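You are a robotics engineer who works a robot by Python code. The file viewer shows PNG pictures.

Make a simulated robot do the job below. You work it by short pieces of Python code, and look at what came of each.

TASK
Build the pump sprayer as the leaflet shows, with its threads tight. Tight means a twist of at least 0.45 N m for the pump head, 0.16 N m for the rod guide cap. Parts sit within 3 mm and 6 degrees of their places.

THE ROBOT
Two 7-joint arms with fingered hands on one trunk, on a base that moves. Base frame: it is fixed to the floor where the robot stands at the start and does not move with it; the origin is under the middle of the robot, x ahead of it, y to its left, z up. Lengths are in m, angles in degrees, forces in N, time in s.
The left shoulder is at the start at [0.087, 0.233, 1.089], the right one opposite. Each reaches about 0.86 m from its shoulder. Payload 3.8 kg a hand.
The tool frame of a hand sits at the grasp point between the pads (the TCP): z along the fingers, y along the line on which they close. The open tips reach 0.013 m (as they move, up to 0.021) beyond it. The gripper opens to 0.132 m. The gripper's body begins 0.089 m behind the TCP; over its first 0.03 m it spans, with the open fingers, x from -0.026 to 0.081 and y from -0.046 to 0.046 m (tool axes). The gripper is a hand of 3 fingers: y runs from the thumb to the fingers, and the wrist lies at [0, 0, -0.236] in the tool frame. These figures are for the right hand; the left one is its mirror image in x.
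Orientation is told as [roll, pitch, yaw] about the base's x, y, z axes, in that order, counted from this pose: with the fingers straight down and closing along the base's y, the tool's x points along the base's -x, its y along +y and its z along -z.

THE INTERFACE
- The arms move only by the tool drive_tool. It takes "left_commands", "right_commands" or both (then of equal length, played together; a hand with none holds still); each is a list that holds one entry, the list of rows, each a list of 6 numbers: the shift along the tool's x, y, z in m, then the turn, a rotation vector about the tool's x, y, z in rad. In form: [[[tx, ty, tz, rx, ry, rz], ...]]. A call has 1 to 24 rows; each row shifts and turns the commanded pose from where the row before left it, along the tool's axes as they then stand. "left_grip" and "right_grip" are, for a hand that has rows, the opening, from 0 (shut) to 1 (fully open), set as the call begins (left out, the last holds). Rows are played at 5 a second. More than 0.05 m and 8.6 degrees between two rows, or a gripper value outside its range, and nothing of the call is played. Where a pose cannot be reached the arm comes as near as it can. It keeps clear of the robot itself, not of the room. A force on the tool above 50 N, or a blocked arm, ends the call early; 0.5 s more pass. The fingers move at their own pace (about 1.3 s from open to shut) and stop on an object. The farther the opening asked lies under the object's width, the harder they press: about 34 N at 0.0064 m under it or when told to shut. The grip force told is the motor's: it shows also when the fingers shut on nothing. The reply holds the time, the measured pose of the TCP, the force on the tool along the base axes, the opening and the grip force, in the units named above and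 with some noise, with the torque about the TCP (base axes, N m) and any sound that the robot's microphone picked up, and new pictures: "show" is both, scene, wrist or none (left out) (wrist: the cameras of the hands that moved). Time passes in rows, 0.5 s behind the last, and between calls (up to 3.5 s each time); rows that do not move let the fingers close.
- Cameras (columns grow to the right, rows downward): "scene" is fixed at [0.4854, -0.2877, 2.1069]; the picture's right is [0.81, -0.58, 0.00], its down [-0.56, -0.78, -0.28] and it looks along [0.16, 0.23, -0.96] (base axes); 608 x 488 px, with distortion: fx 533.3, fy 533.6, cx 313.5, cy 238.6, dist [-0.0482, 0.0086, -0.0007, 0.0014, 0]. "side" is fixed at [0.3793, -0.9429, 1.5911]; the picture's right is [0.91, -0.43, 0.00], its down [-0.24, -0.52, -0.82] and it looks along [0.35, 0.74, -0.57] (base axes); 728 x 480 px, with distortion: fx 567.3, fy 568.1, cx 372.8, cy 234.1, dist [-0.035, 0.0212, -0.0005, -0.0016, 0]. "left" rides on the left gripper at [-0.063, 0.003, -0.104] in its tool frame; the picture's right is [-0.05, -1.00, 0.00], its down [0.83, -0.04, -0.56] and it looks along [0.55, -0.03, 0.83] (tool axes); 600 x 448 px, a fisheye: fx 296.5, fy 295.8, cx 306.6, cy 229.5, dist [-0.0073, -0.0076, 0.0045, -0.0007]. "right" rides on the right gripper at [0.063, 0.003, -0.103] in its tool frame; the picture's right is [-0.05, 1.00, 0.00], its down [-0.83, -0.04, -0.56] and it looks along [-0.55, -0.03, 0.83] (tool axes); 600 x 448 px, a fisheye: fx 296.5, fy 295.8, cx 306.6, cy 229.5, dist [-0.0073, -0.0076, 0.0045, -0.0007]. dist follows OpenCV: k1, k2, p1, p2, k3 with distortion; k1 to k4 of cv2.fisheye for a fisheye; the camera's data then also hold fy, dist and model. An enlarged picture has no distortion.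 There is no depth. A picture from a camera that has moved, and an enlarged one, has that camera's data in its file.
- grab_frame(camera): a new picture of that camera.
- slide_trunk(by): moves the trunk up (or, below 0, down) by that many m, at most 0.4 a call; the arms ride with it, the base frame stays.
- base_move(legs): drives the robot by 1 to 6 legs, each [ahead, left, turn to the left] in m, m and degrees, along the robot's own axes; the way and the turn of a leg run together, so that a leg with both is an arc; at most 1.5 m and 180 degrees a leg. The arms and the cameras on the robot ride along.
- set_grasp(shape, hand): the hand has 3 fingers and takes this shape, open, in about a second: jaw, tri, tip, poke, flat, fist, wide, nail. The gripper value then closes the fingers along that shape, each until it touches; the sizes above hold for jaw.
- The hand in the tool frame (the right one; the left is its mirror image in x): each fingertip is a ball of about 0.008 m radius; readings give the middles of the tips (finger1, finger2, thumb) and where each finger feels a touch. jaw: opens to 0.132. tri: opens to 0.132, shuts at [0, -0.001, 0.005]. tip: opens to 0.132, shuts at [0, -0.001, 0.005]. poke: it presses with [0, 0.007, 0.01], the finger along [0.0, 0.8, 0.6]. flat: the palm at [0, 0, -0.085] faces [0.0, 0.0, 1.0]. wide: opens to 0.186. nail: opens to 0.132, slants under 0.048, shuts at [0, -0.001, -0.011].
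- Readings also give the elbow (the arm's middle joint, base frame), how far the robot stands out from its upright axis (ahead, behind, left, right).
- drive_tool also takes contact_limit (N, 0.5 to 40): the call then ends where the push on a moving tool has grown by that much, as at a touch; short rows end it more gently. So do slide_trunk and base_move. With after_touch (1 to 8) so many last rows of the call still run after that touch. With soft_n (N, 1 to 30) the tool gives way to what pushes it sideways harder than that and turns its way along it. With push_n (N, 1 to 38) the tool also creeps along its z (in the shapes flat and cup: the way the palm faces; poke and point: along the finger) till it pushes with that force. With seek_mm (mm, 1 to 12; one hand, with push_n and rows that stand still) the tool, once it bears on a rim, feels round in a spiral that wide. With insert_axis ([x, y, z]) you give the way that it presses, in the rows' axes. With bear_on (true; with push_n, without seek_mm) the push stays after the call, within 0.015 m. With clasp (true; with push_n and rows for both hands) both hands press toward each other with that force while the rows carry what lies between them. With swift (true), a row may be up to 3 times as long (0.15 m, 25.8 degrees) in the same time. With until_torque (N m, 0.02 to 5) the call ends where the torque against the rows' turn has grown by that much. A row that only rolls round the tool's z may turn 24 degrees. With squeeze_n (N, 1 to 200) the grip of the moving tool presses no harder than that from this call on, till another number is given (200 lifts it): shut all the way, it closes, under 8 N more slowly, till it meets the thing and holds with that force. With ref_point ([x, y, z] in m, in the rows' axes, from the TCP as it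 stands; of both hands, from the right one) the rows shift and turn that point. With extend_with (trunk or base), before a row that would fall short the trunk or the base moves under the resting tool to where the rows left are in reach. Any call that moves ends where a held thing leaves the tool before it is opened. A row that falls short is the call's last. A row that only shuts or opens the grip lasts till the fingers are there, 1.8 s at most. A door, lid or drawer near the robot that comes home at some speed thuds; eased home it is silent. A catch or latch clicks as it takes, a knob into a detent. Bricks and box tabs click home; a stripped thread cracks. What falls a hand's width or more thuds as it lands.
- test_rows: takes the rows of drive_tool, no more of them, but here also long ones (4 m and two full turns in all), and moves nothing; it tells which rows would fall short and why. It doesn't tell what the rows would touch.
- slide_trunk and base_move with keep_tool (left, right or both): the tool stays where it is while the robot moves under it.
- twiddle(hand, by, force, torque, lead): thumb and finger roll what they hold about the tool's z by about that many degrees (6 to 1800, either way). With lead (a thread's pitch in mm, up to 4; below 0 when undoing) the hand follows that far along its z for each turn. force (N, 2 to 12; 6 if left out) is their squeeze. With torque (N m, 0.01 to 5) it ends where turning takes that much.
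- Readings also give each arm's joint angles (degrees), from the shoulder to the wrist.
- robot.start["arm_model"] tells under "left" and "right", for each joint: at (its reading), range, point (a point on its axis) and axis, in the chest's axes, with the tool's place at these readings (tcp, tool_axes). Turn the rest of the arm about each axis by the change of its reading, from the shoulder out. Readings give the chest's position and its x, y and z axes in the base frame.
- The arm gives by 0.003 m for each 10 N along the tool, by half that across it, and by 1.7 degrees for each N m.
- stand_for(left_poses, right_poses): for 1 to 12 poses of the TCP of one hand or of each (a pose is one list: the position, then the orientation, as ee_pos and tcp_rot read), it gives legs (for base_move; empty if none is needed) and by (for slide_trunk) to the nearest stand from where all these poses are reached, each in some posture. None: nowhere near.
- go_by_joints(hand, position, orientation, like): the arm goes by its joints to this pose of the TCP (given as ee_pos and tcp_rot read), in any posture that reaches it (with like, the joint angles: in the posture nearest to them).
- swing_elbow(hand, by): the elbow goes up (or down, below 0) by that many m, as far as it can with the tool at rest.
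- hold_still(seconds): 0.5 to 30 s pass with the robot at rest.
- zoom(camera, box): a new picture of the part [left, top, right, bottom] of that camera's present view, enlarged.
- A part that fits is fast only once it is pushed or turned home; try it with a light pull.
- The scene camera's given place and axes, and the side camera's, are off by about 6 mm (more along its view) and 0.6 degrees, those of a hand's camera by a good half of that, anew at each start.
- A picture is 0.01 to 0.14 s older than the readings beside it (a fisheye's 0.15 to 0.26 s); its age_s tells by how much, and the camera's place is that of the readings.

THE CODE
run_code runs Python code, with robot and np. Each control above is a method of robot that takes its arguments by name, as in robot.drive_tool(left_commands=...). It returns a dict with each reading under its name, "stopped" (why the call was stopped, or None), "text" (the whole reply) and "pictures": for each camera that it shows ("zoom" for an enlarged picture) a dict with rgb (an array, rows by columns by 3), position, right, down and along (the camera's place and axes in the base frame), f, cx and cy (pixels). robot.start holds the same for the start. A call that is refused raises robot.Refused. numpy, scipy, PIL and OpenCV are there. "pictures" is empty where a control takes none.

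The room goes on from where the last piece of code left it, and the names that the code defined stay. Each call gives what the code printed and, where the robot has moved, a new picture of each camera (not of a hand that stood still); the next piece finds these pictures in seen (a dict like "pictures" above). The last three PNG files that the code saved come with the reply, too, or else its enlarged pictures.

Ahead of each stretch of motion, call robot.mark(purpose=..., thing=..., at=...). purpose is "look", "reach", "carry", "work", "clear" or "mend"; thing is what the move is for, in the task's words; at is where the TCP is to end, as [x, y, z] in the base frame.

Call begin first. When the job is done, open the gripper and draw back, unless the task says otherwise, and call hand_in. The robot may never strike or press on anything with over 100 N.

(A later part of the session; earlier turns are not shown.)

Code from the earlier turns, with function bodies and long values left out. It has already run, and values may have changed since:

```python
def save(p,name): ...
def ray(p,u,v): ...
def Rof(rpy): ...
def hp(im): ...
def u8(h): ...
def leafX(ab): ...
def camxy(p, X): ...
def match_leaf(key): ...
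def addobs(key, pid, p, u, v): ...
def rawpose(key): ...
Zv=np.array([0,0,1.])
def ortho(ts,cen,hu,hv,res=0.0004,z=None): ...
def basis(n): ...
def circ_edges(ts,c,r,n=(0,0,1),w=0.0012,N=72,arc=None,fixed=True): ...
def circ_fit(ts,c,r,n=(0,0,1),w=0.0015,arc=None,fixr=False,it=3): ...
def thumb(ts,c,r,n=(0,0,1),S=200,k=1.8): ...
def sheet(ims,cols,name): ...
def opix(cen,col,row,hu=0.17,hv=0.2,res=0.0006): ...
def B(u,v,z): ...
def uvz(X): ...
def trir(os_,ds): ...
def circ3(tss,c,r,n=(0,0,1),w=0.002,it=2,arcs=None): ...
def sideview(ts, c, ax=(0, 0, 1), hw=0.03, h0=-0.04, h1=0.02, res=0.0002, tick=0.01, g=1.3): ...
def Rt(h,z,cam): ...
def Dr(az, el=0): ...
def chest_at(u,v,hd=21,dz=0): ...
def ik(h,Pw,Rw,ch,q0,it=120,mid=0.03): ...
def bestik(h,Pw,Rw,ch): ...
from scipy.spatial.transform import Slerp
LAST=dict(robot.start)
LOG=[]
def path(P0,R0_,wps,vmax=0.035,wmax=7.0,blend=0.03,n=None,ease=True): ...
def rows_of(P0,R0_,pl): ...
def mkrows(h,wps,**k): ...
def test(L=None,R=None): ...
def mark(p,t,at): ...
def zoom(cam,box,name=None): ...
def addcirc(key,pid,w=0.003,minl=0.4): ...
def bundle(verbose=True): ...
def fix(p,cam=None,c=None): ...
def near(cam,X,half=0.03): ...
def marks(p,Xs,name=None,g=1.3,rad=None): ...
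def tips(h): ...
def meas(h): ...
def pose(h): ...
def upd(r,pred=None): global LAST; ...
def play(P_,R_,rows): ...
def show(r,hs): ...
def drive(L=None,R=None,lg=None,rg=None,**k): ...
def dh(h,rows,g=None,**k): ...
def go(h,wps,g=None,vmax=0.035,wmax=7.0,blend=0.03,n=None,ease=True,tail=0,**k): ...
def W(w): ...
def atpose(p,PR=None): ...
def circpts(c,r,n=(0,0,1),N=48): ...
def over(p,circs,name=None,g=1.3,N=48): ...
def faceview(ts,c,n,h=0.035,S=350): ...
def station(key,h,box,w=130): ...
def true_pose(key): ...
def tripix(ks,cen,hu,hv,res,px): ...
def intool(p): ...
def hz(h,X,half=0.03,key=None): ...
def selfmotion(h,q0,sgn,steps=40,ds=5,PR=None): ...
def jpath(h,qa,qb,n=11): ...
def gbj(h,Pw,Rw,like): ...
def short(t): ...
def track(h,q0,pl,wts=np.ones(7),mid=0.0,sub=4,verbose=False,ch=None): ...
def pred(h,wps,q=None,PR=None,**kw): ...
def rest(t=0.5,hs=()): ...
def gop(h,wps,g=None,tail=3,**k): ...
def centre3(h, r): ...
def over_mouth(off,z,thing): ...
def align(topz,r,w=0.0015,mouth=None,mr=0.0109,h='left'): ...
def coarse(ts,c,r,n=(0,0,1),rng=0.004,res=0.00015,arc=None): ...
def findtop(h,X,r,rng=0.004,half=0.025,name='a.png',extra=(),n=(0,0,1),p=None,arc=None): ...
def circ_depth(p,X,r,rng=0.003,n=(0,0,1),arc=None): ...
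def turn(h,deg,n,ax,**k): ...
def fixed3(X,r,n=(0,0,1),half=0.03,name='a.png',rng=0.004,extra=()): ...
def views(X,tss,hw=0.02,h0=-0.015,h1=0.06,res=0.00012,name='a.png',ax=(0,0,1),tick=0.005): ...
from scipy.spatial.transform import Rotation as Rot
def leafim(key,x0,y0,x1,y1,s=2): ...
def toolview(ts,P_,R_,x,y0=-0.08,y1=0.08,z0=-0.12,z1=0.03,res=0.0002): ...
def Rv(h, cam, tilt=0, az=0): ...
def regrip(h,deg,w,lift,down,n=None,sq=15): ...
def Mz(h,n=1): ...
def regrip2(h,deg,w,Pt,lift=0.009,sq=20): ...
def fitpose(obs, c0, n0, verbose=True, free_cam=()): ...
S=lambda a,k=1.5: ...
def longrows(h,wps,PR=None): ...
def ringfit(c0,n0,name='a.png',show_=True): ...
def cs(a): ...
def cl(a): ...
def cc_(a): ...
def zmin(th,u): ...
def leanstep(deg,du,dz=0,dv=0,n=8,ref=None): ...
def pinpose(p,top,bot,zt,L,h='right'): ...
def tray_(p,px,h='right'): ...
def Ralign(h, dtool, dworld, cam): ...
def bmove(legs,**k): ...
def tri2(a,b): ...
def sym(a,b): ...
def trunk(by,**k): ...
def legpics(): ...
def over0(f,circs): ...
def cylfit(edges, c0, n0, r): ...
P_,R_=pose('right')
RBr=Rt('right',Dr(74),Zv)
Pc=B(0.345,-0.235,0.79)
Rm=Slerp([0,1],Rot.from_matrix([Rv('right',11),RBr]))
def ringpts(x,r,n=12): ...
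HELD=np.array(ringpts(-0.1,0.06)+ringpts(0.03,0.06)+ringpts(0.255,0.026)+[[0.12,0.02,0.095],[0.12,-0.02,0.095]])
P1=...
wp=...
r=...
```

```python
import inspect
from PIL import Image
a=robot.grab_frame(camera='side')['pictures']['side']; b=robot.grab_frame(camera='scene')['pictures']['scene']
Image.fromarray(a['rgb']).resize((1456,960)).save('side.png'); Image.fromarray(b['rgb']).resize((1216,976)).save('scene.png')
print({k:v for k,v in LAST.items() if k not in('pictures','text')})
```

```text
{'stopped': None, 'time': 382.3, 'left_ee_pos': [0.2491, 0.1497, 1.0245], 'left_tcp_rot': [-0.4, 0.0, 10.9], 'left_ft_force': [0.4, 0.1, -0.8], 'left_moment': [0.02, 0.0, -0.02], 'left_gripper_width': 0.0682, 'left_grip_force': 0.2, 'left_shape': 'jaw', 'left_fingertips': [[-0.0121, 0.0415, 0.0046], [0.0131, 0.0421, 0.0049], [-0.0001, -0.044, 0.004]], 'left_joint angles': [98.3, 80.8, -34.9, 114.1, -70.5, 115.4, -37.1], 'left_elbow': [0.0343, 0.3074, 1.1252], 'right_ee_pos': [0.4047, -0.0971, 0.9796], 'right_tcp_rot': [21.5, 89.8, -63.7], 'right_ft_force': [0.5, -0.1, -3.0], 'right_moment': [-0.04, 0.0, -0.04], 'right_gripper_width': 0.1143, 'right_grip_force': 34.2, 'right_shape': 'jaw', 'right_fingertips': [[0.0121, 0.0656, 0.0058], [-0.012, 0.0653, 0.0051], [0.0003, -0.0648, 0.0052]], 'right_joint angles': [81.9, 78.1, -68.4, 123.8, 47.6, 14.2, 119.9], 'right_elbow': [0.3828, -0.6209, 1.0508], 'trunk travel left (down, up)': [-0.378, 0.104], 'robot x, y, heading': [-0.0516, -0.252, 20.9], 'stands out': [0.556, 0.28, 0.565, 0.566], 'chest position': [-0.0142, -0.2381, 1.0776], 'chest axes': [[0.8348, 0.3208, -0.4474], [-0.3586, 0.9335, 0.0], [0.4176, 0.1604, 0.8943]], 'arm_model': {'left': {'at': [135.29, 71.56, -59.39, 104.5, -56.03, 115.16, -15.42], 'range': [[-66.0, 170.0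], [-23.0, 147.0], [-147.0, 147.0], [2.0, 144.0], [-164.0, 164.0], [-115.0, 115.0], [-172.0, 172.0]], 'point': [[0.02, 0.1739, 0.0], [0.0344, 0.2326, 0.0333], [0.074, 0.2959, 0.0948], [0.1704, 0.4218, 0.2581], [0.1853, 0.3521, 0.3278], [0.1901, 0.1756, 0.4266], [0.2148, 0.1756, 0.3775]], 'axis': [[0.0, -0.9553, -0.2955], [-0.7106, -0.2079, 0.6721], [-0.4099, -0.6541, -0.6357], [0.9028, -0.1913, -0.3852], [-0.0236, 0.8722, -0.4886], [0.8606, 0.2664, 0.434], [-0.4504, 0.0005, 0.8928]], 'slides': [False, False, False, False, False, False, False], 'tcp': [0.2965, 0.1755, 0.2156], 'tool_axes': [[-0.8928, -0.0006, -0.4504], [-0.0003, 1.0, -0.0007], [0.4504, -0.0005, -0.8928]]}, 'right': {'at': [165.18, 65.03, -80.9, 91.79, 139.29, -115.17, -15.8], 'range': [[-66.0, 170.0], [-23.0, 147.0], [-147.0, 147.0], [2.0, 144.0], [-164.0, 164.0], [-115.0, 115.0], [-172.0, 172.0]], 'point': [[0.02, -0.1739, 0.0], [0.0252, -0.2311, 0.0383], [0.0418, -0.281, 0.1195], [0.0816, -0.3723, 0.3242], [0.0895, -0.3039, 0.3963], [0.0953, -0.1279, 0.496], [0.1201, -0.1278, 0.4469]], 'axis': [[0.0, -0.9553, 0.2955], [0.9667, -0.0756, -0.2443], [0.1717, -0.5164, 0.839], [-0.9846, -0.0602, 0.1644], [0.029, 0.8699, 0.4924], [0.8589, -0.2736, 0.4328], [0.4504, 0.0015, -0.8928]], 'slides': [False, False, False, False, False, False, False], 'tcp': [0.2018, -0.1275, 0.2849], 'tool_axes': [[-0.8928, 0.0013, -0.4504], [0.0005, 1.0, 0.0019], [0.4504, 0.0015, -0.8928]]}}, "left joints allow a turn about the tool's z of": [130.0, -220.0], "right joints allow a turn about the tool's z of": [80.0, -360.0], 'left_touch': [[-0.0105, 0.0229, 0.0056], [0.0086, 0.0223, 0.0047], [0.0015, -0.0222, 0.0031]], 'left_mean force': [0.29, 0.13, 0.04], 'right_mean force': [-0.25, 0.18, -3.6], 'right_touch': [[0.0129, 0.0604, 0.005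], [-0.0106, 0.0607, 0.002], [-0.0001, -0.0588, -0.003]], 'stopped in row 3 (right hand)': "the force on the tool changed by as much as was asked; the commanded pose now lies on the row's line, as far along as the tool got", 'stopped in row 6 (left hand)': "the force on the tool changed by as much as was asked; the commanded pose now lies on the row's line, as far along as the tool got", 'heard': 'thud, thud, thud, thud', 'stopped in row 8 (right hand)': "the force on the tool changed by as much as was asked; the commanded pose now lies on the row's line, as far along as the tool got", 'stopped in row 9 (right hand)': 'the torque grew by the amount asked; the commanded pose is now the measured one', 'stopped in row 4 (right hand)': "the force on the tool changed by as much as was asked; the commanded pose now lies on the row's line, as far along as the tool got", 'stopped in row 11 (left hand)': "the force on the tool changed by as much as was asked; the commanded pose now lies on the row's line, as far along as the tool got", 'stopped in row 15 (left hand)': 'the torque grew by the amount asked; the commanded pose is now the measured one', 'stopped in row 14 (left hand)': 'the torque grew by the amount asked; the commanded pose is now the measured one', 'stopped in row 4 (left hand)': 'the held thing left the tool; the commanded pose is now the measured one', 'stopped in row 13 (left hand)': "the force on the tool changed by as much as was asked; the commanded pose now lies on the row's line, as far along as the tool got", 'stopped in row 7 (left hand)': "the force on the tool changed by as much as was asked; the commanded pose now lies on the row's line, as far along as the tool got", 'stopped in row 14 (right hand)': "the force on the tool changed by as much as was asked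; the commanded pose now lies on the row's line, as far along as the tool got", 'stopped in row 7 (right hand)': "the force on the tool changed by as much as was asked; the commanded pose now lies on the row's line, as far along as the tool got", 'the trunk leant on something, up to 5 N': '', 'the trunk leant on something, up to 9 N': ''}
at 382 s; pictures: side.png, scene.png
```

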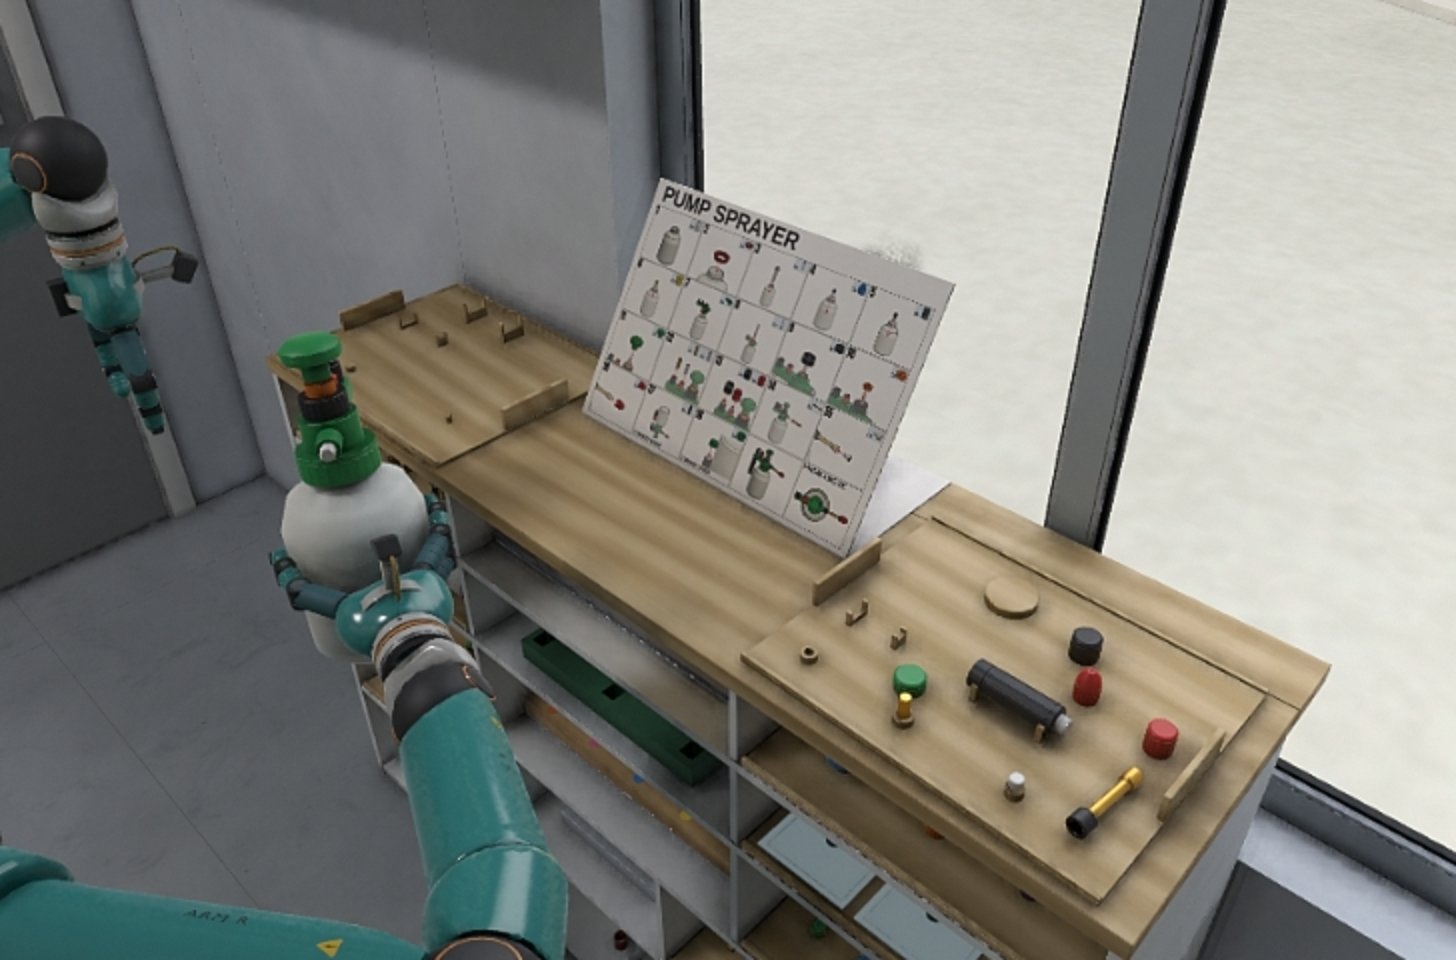

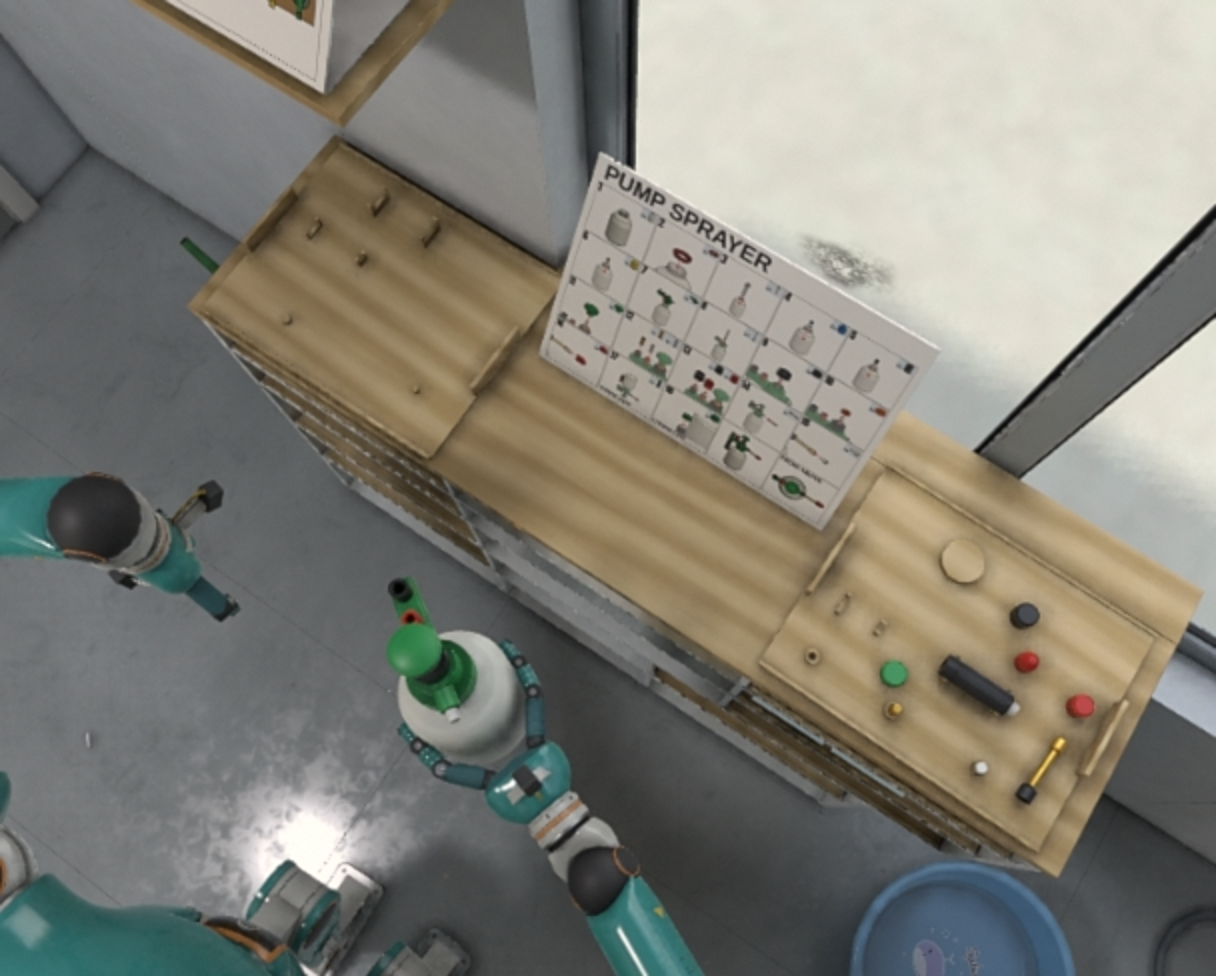

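```python
P_,R_=pose('right'); ax0=P_+R_@np.array([0,0,-0.002])
base0=ax0-0.095*Zv
ps=near('side',base0+0.2*Zv,0.11); pc=near('scene',base0+0.23*Zv,0.11)
def sprc(b,n=Zv):
    return [(b,0.06,n),(b+0.12*n,0.06,n),(b+(0.2283-0.065)*n,0.0335,n),(b+(0.2283+0.0467)*n,0.0243,n),(b+(0.2283+0.006)*n,0.018,n)]
Image.fromarray(np.hstack([over(ps,sprc(base0))[:479],over(pc,sprc(base0))[:479]])).save('a.png')
```

```text
at 382 s; pictures: a.png
```

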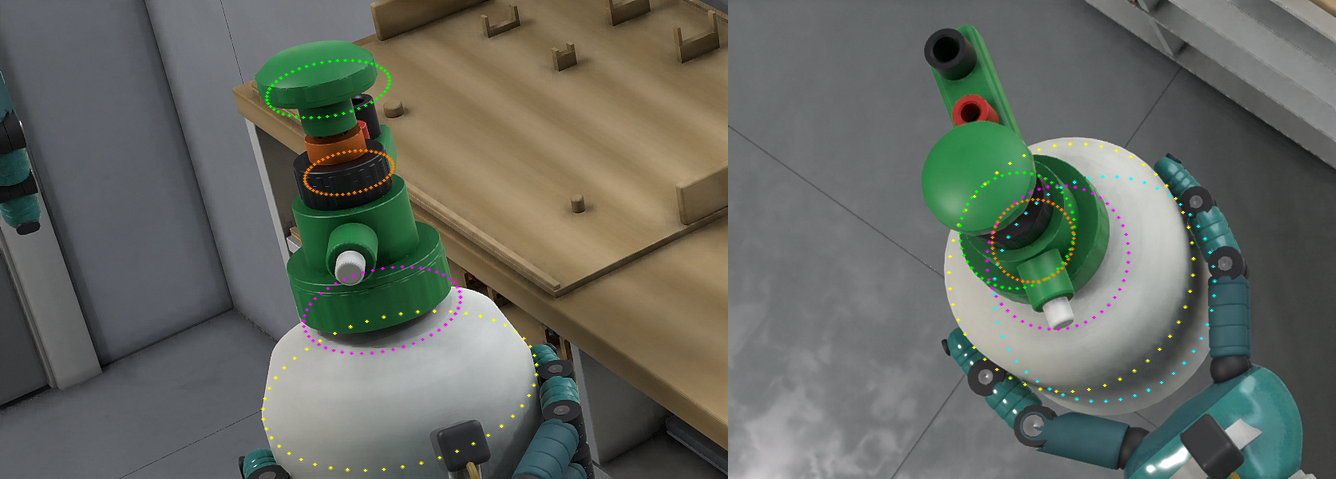

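```python
fs,fc=fix(ps),fix(pc)
def tri2(a,b):
    X,e=trir([fs['position'],fc['position']],[ray(fs,*a),ray(fc,*b)]); return X,e
K,e=tri2((316,66),(978-728,178)); print('knob',uvz(K).round(4),e)
S,e=tri2((350,268),(1060-728,322)); print('spigot',uvz(S).round(4),e)
Bk,e=tri2((361,101),(944-728,47)); print('black',uvz(Bk).round(4),e)
n0=(K-ax0); print('dist',np.linalg.norm(n0)); n0/=np.linalg.norm(n0); print('axis',uvz(n0).round(3),'tool',(R_.T@n0).round(3))
b1=K-(0.2283+0.0467)*n0; print('base',uvz(b1).round(4))
ps2=near('side',base0+0.14*Zv,0.17); pc2=near('scene',base0+0.17*Zv,0.11)
Image.fromarray(np.hstack([over(ps2,sprc(b1,n0))[:479],over(pc2,sprc(b1,n0))[:479]])).save('a.png')
```

```text
knob [ 0.3508 -0.2097  1.1567] [0.35, 0.35]
spigot [ 0.3209 -0.2645  1.0932] [0.73, 0.73]
black [ 0.3918 -0.1468  1.0981] [2.47, 2.47]
dist 0.17890164900439273
axis [0.047 0.154 0.987] tool [0.988 0.003 0.157]
base [ 0.3379 -0.252   0.8853]
at 382 s; pictures: a.png
```

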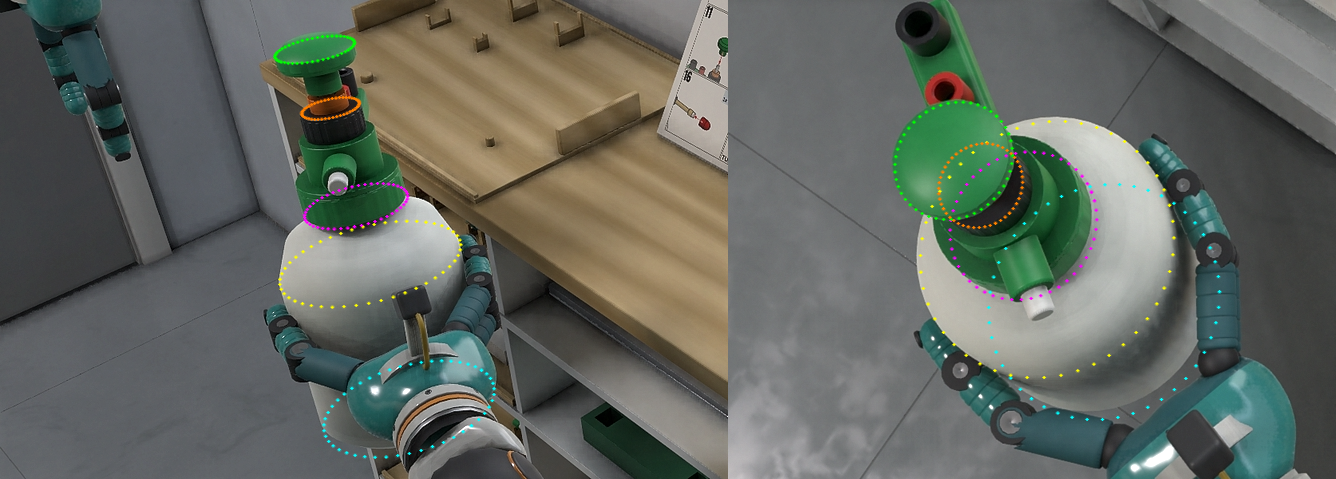

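```python
Kc=fixed3(K,0.0243,n=n0,half=0.04,name='a.png')
Sk=fixed3(K-(0.0467+0.0405)*n0,0.0335,n=n0,half=0.05,name='b.png',rng=0.005)
print((R_.T@((Kc-Sk)/np.linalg.norm(Kc-Sk))).round(3),np.linalg.norm(Kc-Sk))
p3=near('side',b1+0.06*n0,0.10); save(p3,'c.png')
```

```text
fixed [ 0.3511 -0.208   1.1558] [0.05, 0.05] [(np.float64(24.11), np.float64(0.61)), (np.float64(24.1), np.float64(0.71))]
fixed [ 0.3465 -0.2219  1.0702] [0.44, 0.44] [(np.float64(33.31), np.float64(0.74)), (np.float64(33.34), np.float64(0.49))]
[0.986 0.007 0.165] 0.08685146940128585
at 382 s; pictures: a.png, b.png, c.png
```

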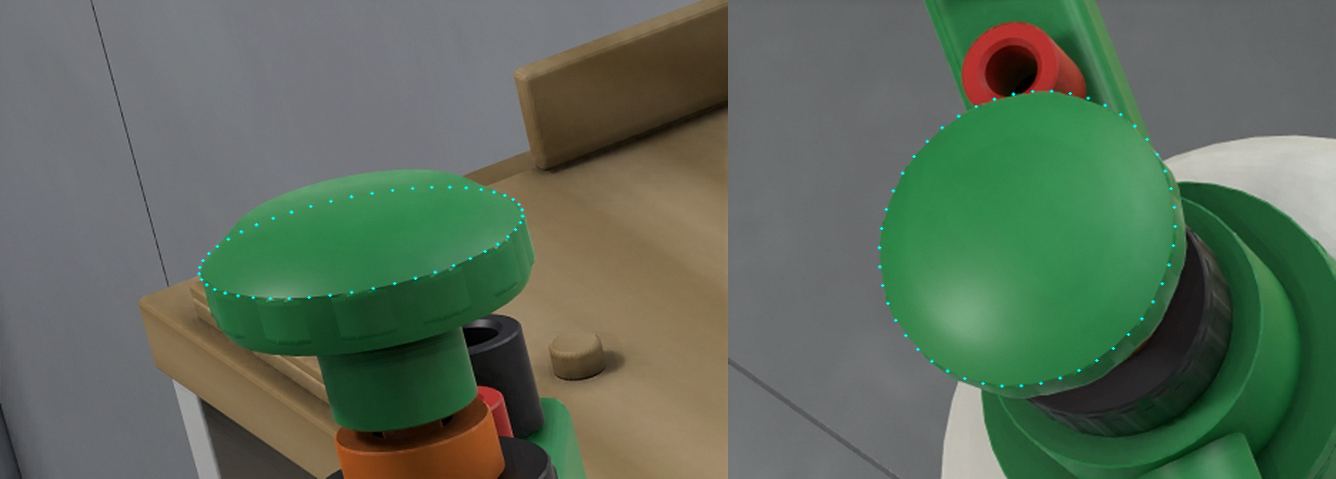

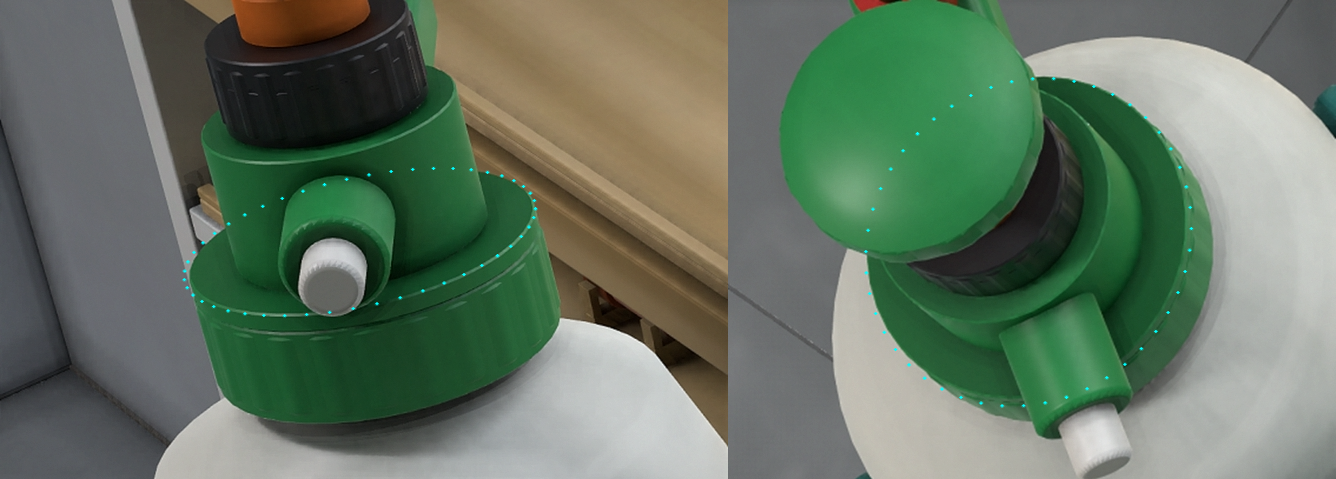

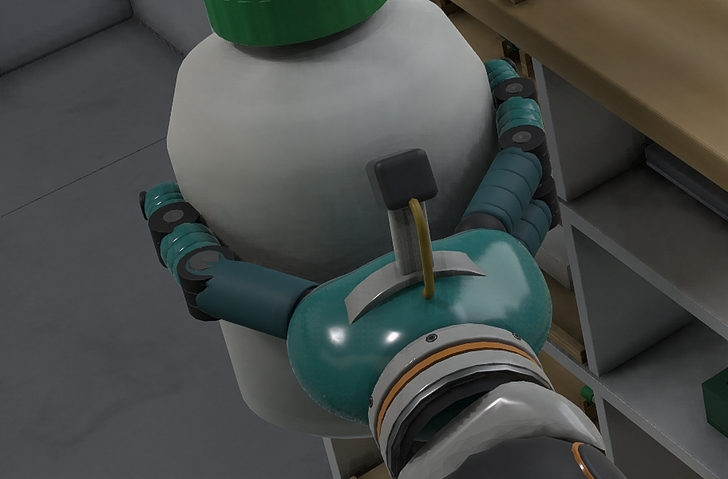

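```python
P_,R_=pose('right')
nt=np.array([0.987,0.004,0.160]); nt/=np.linalg.norm(nt)
Kt=R_.T@(Kc-P_); bt=Kt-(0.2283+0.0467)*nt; print('base in tool',bt.round(4))
for fw in (0.296,0.2,0.15):
  for az,pit in ((74,6.5),(66,8)):
    Rs=Rt('right',Dr(az,pit),Zv); Pt=B(0.64-fw,-0.229,0.839)-Rs@bt
    print(fw,az,'TCP',uvz(Pt).round(3),'wrist',(uvz(Pt-0.236*Rs[:,2])+[fw,0,0]).round(3))
    wps=[(Pt+0.02*Zv,Rs),(Pt,Rs)]
    pred('right',wps); print(robot.test_rows(right_commands=[longrows('right',wps)])['text'][:200])
# how the left held the bottle before
for l in LOG:
    if l.get('left_gripper_width',0)>0.11 and l.get('left_grip_force',0)>15:
        last=l
print(last['time'],uvz(np.array(last['left_ee_pos'])),last['left_tcp_rot'],last['left_joint angles'],uvz(Rof(last['left_tcp_rot'])[:,2]))
```

```text
base in tool [-0.0957 -0.0008 -0.0161]
0.296 74 TCP [ 0.346 -0.224  0.936] wrist [ 0.578 -0.45   0.909]
    [ 78.  75. -67. 122.  48.  17. 116.] 0.0 [ 0.14 -0.71  1.03]
    [ 73.  71. -66. 118.  48.  21. 111.] 0.0 [ 0.14 -0.7   1.  ]
    [ 73.  70. -67. 117.  47.  22. 111.] 0.0 [ 0.14 -0.7   0.99]
    [ 73.  70. -67. 117.  47.  22. 111.] 0.0 [ 0.14 -0.7   0.99]
every row is in reach
right fingertips at the last pose, as now bent (base frame): [[0.468, -0.075, 0.95], [0.467, -0.072, 0.926], [0.338, -0.086, 0.938]]
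0.296 66 TCP [ 0.346 -0.227  0.936] wrist [ 0.547 -0.44   0.903]
    [ 75.  76. -62. 124.  51.  13. 113.] 0.0 [ 0.13 -0.72  1.03]
    [ 63.  69. -52. 124.  54.   9. 103.] 0.0 [ 0.12 -0.71  0.97]
    [ 55.  63. -46. 123.  54.   8.  97.] 0.0 [ 0.1  -0.7   0.93]
    [ 55.  63. -48. 122.  54.  10.  96.] 0.0 [ 0.1  -0.7   0.93]
    [ 55.  63. -48. 122.  54.  10.  96.] 0.0 [ 0.1  -0.7   0.93]
every row is in reach
right fingertips at the last pose, as now bent (base frame): [[0.469, -0.087, 0.951], [0.469, -0.084, 0.927], [0.339, -0.079, 0.938]]
0.2 74 TCP [ 0.442 -0.224  0.936] wrist [ 0.578 -0.45   0.909]
    [ 83.  76. -71. 120.  47.  17. 121.] 0.0 [ 0.14 -0.71  1.05]
    [ 86.  73. -74. 112.  44.  22. 123.] 0.0 [ 0.16 -0.69  1.04]
    [ 88.  68. -77. 104.  43.  27. 125.] 0.0 [ 0.18 -0.68  1.04]
    [ 89.  64. -79.  97.  41.  32. 126.] 0.0 [ 0.19 -0.66  1.03]
    [ 88.  63. -79.  95.  41.  33. 125.] 0.0 [ 0.19 -0.66  1.02]
    [ 88.  63. -79.  95.  41.  33. 125.] 0.0 [ 0.19 -0.66  1.02]
every row is in reach
right fingertips at the last pose, as now bent (base frame): [[0.557, -0.041, 0.951], [0.557, -0.038, 0.927], [0.428, -0.052, 0.938]]
0.2 66 TCP [ 0.442 -0.227  0.936] wrist [ 0.547 -0.44   0.903]
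    [ 81.  76. -68. 121.  48.  15. 118.] 0.0 [ 0.14 -0.71  1.04]
    [ 79.  72. -66. 115.  49.  17. 115.] 0.0 [ 0.15 -0.7   1.02]
    [ 78.  67. -65. 109.  50.  19. 113.] 0.0 [ 0.16 -0.69  1.  ]
    [ 77.  63. -65. 104.  50.  21. 112.] 0.0 [ 0.17 -0.67  0.99]
    [ 77.  62. -66. 102.  49.  23. 111.] 0.0 [ 0.17 -0.67  0.98]
    [ 77.  62. -66. 102.  49.  23. 111.] 0.0 [ 0.17 -0.67  0.98]
every row is in reach
right fingertips at the last pose, as now bent (base frame): [[0.559, -0.053, 0.951], [0.559, -0.049, 0.927], [0.429, -0.045, 0.939]]
0.15 74 TCP [ 0.492 -0.224  0.936] wrist [ 0.578 -0.45   0.909]
    [ 84.  76. -71. 120.  46.  17. 121.] 0.0 [ 0.15 -0.71  1.05]
    [ 88.  73. -76. 111.  44.  22. 125.] 0.0 [ 0.16 -0.69  1.05]
    [ 91.  69. -79. 103.  42.  28. 128.] 0.0 [ 0.18 -0.67  1.05]
    [ 93.  64. -82.  93.  40.  33. 131.] 0.0 [ 0.2  -0.65  1.04]
    [ 94.  59. -83.  84.  38.  38. 134.] 0.0 [ 0.21 -0.63  1.03]
    [ 93.  58. -84.  81.  38.  40. 133.] 0.0 [ 0.22 -0.63  1.02]
    [ 93.  58. -84.  81.  38.  40. 133.] 0.0 [ 0.22 -0.63  1.02]
every row is in reach
right fingertips at the last pose, as now bent (base frame): [[0.604, -0.023, 0.951], [0.604, -0.02, 0.927], [0.474, -0.034, 0.938]]
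0.15 66 TCP [ 0.492 -0.227  0.936] wrist [ 0.547 -0.44   0.903]
    [ 82.  76. -69. 120.  48.  16. 119.] 0.0 [ 0.14 -0.71  1.05]
    [ 83.  72. -70. 114.  48.  18. 119.] 0.0 [ 0.16 -0.7   1.04]
    [ 84.  68. -71. 107.  47.  21. 120.] 0.0 [ 0.17 -0.68  1.03]
    [ 85.  64. -72.  99.  47.  24. 120.] 0.0 [ 0.18 -0.66  1.02]
    [ 86.  60. -73.  92.  46.  28. 121.] 0.0 [ 0.2  -0.65  1.01]
    [ 85.  59. -74.  89.  46.  29. 120.] 0.0 [ 0.2  -0.64  1.  ]
    [ 85.  59. -74.  89.  46.  29. 120.] 0.0 [ 0.2  -0.64  1.  ]
every row is in reach
right fingertips at the last pose, as now bent (base frame): [[0.605, -0.035, 0.951], [0.605, -0.031, 0.927], [0.475, -0.027, 0.939]]
158.9 [ 0.654  -0.1331  0.916 ] [-8.6, -86.9, -39.9] [43.4, 67.7, -26.6, 118.5, -38.7, 21.5, -166.0] [ 0.3495 -0.9354 -0.0535]
at 382 s; pictures: scene, side
```

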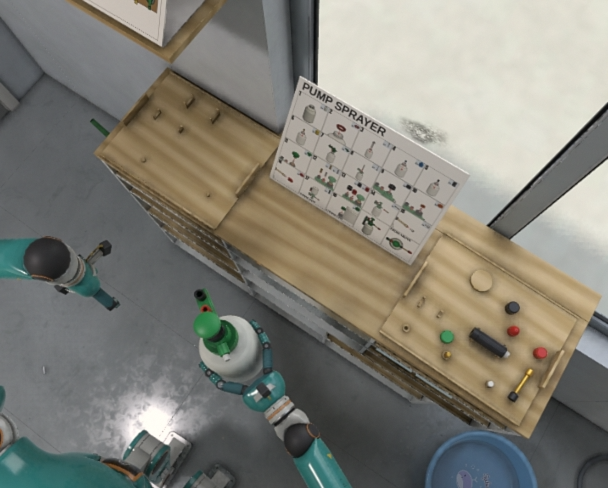

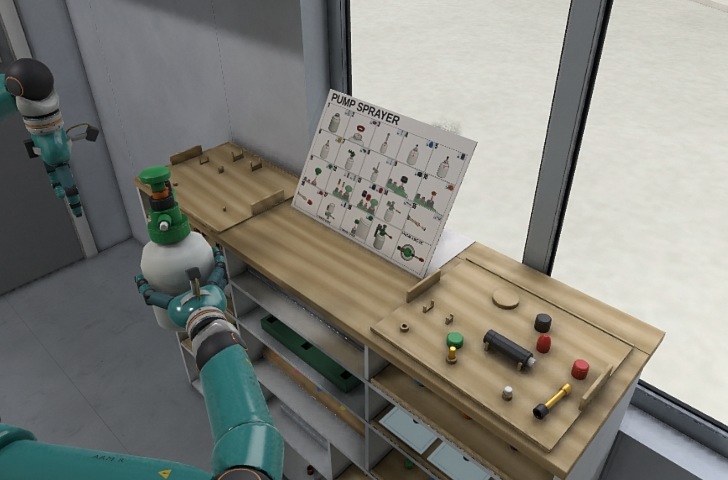

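```python
Rs=Rt('right',Dr(70,7.5),Zv); Pt=B(0.638,-0.229,0.839)-Rs@bt
mark('mend','pump sprayer back onto the bench',Pt)
bmove([[0.15,0,0]])
P_,R_=pose('right')
mid=(P_+Pt)/2; mid[2]=0.975
gop('right',[(mid,Slerp([0,1],Rot.from_matrix([R_,Rs]))(0.6).as_matrix()),(Pt+0.013*Zv,Rs)],vmax=0.025,tail=2)
```

```text
left t 384.2 uvz [0.435  0.049  1.0264] rot [-0.3, -0.1, 10.9] F [-1.2  0.5  0.2] M [0.   0.01 0.  ] w 0.0682 g 0.1 q [98.4, 80.7, -34.9, 114.1, -70.5, 115.4, -37.1]
right t 384.2 uvz [ 0.4917 -0.2348  0.9822] rot [46.6, 89.7, -38.5] F [ 0.8 -0.1 -4.3] M [-0.07  0.02 -0.02] w 0.1143 g 33.8 q [82.1, 78.1, -68.4, 123.8, 47.6, 14.2, 120.0]
  | right_touch: [[0.0116, 0.0608, 0.0046], [-0.0104, 0.061, 0.0013], [-0.0005, -0.0592, -0.0017]]
base uv [ 0.009 -0.217] 20.7 stands out [0.556, 0.28, 0.564, 0.566]
right t 386.2 uvz [ 0.6397 -0.2258  0.9486] rot [179.9, 82.4, 91.1] F [-0.3  0.1 -4.2] M [-0.07  0.01 -0.02] w 0.1143 g 33.6 q [89.1, 59.2, -77.0, 86.6, 40.0, 33.2, 129.0]
  | left_mean force: [0.14, 0.17, -0.12]
  | right_mean force: [0.28, 0.13, -3.6]
  | right_touch: [[0.0123, 0.0612, 0.005], [-0.011, 0.0605, 0.0025], [-0.0001, -0.0585, -0.0024]]
at 386 s; pictures: scene, right, left, side
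```

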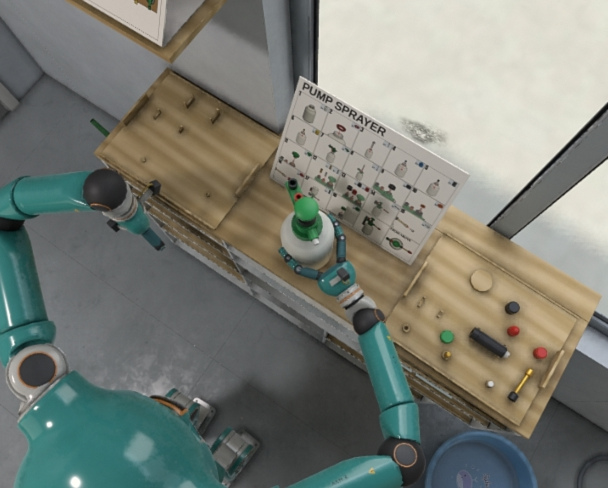

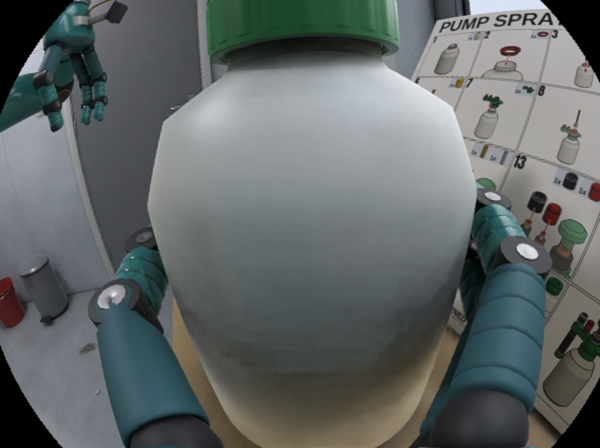

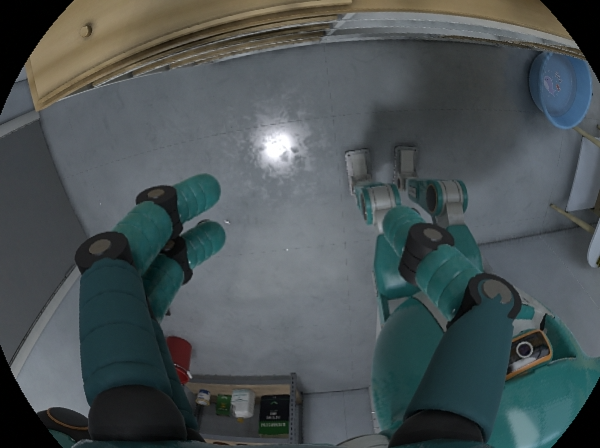

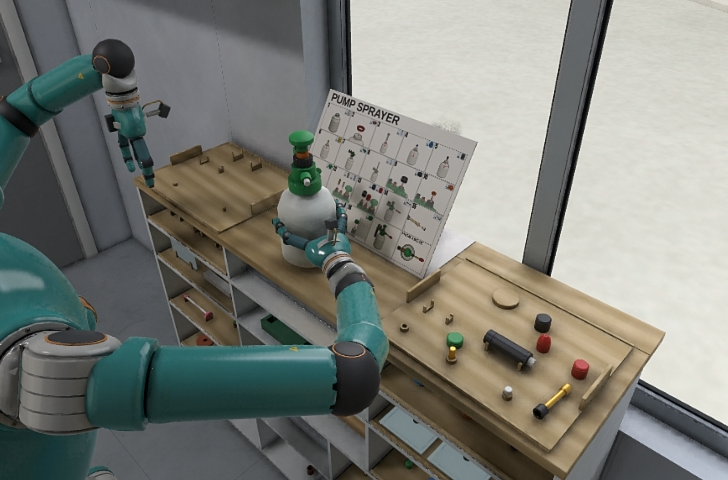

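```python
P_,R_=pose('right')
go('right',[(P_-0.018*Zv,None)],vmax=0.003,ease=False,contact_limit=6)
rest(0.5,['right'])
Kc=fixed3(pose('right')[0]+pose('right')[1]@Kt,0.0243,half=0.04,name='a.png')
Sk=fixed3(Kc-0.0872*Zv,0.0335,half=0.05,name='b.png',rng=0.005)
print(uvz(Kc-Sk))
```

```text
STOPPED: stopped in row 6 (right hand): the force on the tool changed by as much as was asked; the commanded pose now lies on the row's line, as far along as the tool got
right t 388.1 uvz [ 0.6407 -0.2256  0.9359] rot [179.1, 82.4, 90.1] F [ 0.3 -0.1 -1.2] M [ 0.01 -0.07 -0.01] w 0.1144 g 34.0 q [88.0, 58.2, -77.0, 85.3, 39.6, 34.0, 128.4]
  | right_touch: [[0.0128, 0.0601, 0.0057], [-0.0116, 0.0601, 0.0023], [-0.0001, -0.06, -0.0029]]
  | stopped in row 6 (right hand): the force on the tool changed by as much as was asked; the commanded pose now lies on the row's line, as far along as the tool got
right t 388.6 uvz [ 0.6407 -0.2256  0.9359] rot [179.2, 82.4, 90.1] F [ 1.3 -0.2 -2.1] M [-0.02 -0.06 -0.04] w 0.1143 g 33.9 q [88.0, 58.2, -77.0, 85.3, 39.6, 34.0, 128.4]
  | left_mean force: [-0.12, -0.09, -0.56]
  | right_mean force: [0.38, -0.14, -1.83]
  | right_touch: [[0.0121, 0.0602, 0.0049], [-0.0108, 0.0605, 0.0021], [-0.0005, -0.0594, -0.0028]]
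fixed [ 0.6411 -0.2254  1.1144] [0.11, 0.11] [(np.float64(24.07), np.float64(0.75)), (np.float64(24.07), np.float64(0.71))]
fixed [ 0.64   -0.227   1.0283] [0.63, 0.63] [(np.float64(33.36), np.float64(0.54)), (np.float64(33.39), np.float64(0.49))]
[0.001  0.0016 0.0862]
at 389 s; pictures: scene, right, side, a.png, b.png
```

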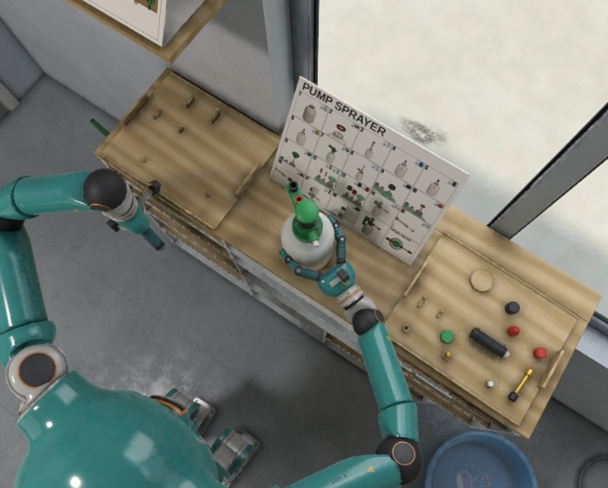

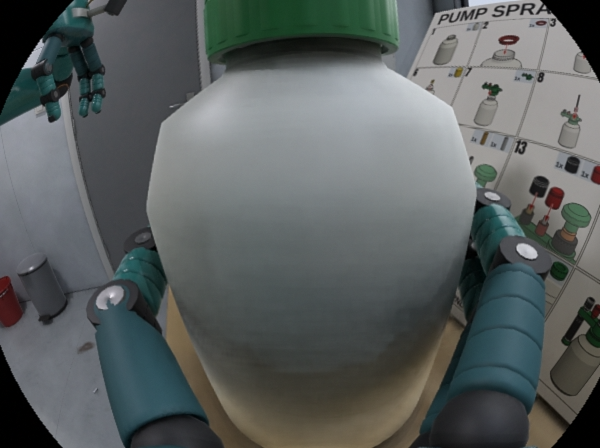

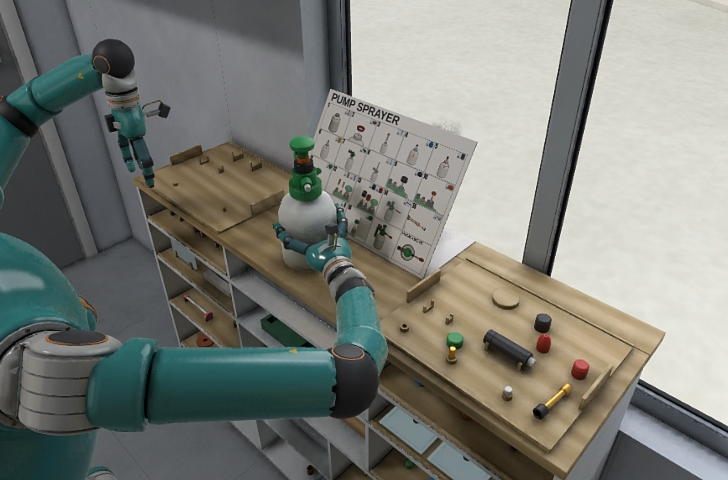

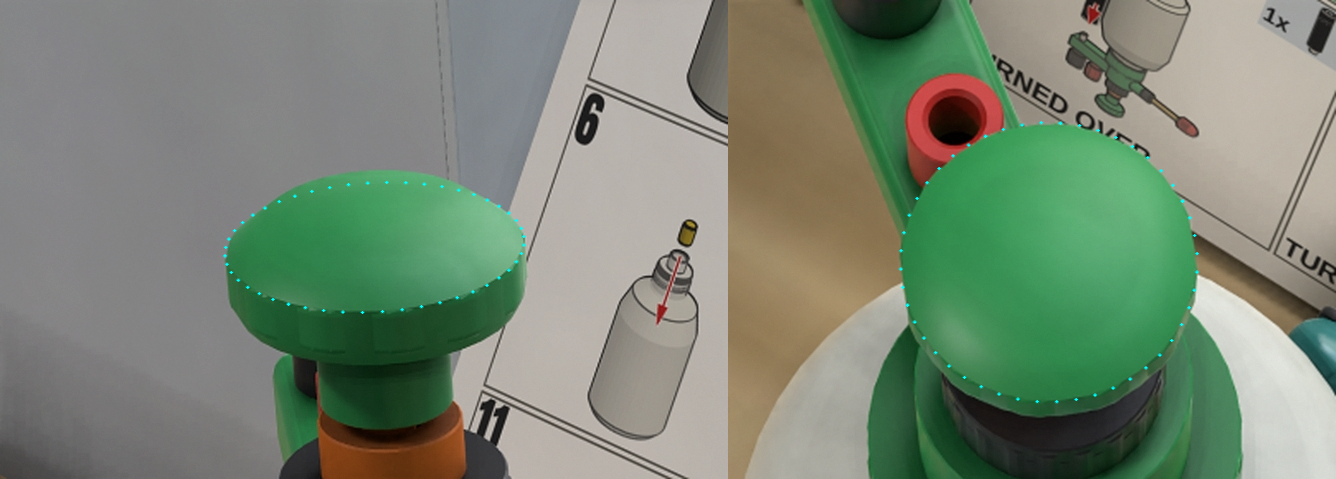

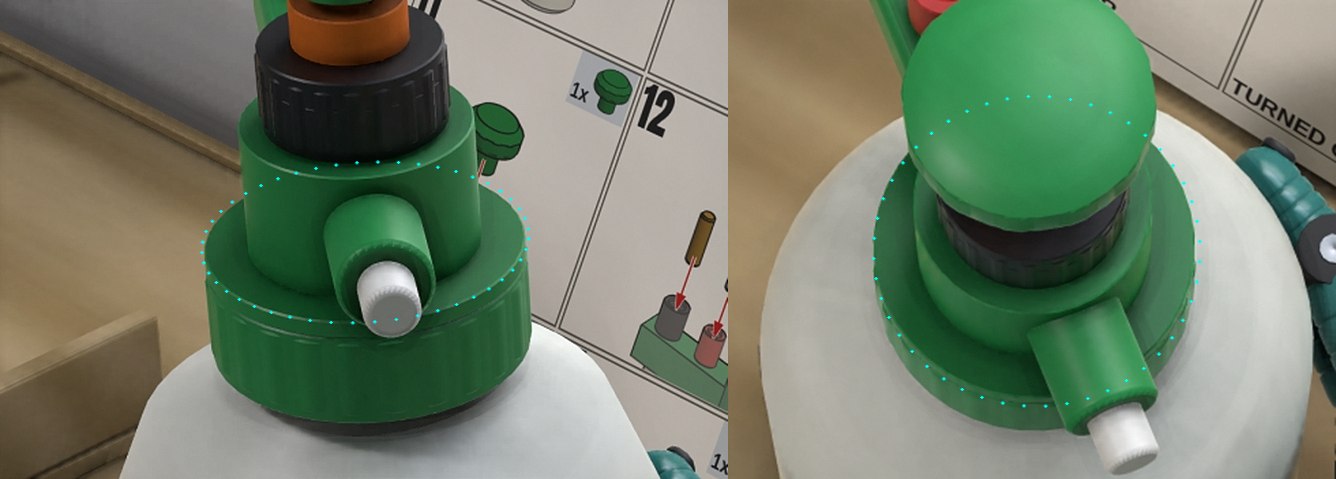

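```python
def sockets(AX,az,name='a.png',zt=1.0693):
    p=near('scene',np.r_[AX[:2],zt]+0.055*Dr(az),0.04); out=[]
    for rad,r in ((0.046,0.0082),(0.0803,0.0097)):
        X=np.r_[AX[:2],zt]+rad*Dr(az); c=coarse([p],X,r,(0,0,1),0.006); c,rf,inl=circ_fit([p],c,r,(0,0,1),w=0.0006,it=2); out.append((c,rf,(0,0,1)))
        d=uvz(c)-uvz(AX); print(uvz(c).round(4),'r %.1f inl %.2f'%(rf*1e3,inl),'radius %.4f az %.1f'%(np.hypot(*d[:2]),np.degrees(np.arctan2(d[1],d[0]))))
    over(p,out,name); return out[0][0],out[1][0]
AX=(Kc+Sk)/2; AX[2]=1.0673
sr,sb=sockets(AX,56)
d=uvz(sb)-uvz(AX); AZ=np.degrees(np.arctan2(d[1],d[0]))
RLp=Rv('left',AZ-90,35,AZ-90)
ball=np.array([-0.012,0.008,0.005])
Pc=np.r_[AX[:2],1.040]+0.08*Dr(AZ)+(0.012+0.008)*Dr(AZ+90)-RLp@ball
wps=[(Pc+0.07*Dr(AZ+90)+0.005*Zv,RLp),(Pc+0.012*Dr(AZ+90),RLp)]
print(uvz(Pc)); pred('left',wps); print(robot.test_rows(left_commands=[longrows('left',wps+[(Pc-0.02*Dr(AZ+90),RLp)])])['text'][:300])
```

```text
[ 0.6668 -0.1875  1.0693] r 8.3 inl 0.74 radius 0.0468 az 55.8
[ 0.6858 -0.1593  1.0693] r 9.8 inl 0.67 radius 0.0808 az 55.9
[ 0.6538 -0.1482  1.0372]
    [100.  80. -37. 114. -72. 113. -39.] 0.0 [0.29 0.27 1.13]
    [104.  75. -40. 112. -80. 106. -44.] 0.0 [0.32 0.25 1.13]
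    [106.  71. -43. 110. -88.  97. -50.] 0.0 [0.33 0.23 1.12]
    [106.  66. -45. 107. -95.  87. -57.] 0.0 [0.35 0.21 1.12]
    [ 109.   59.  -50.   97. -100.   82.  -62.] 0.0 [0.37 0.18 1.12]
    [ 110.   57.  -51.   93. -100.   81.  -63.] 0.0 [0.38 0.17 1.12]
every row is in reach
left fingertips at the last pose, as now bent (base frame): [[0.705, 0.129, 1.04], [0.686, 0.134, 1.027], [0.675, 0.048, 1.034]]
at 389 s; pictures: scene, side, a.png
```

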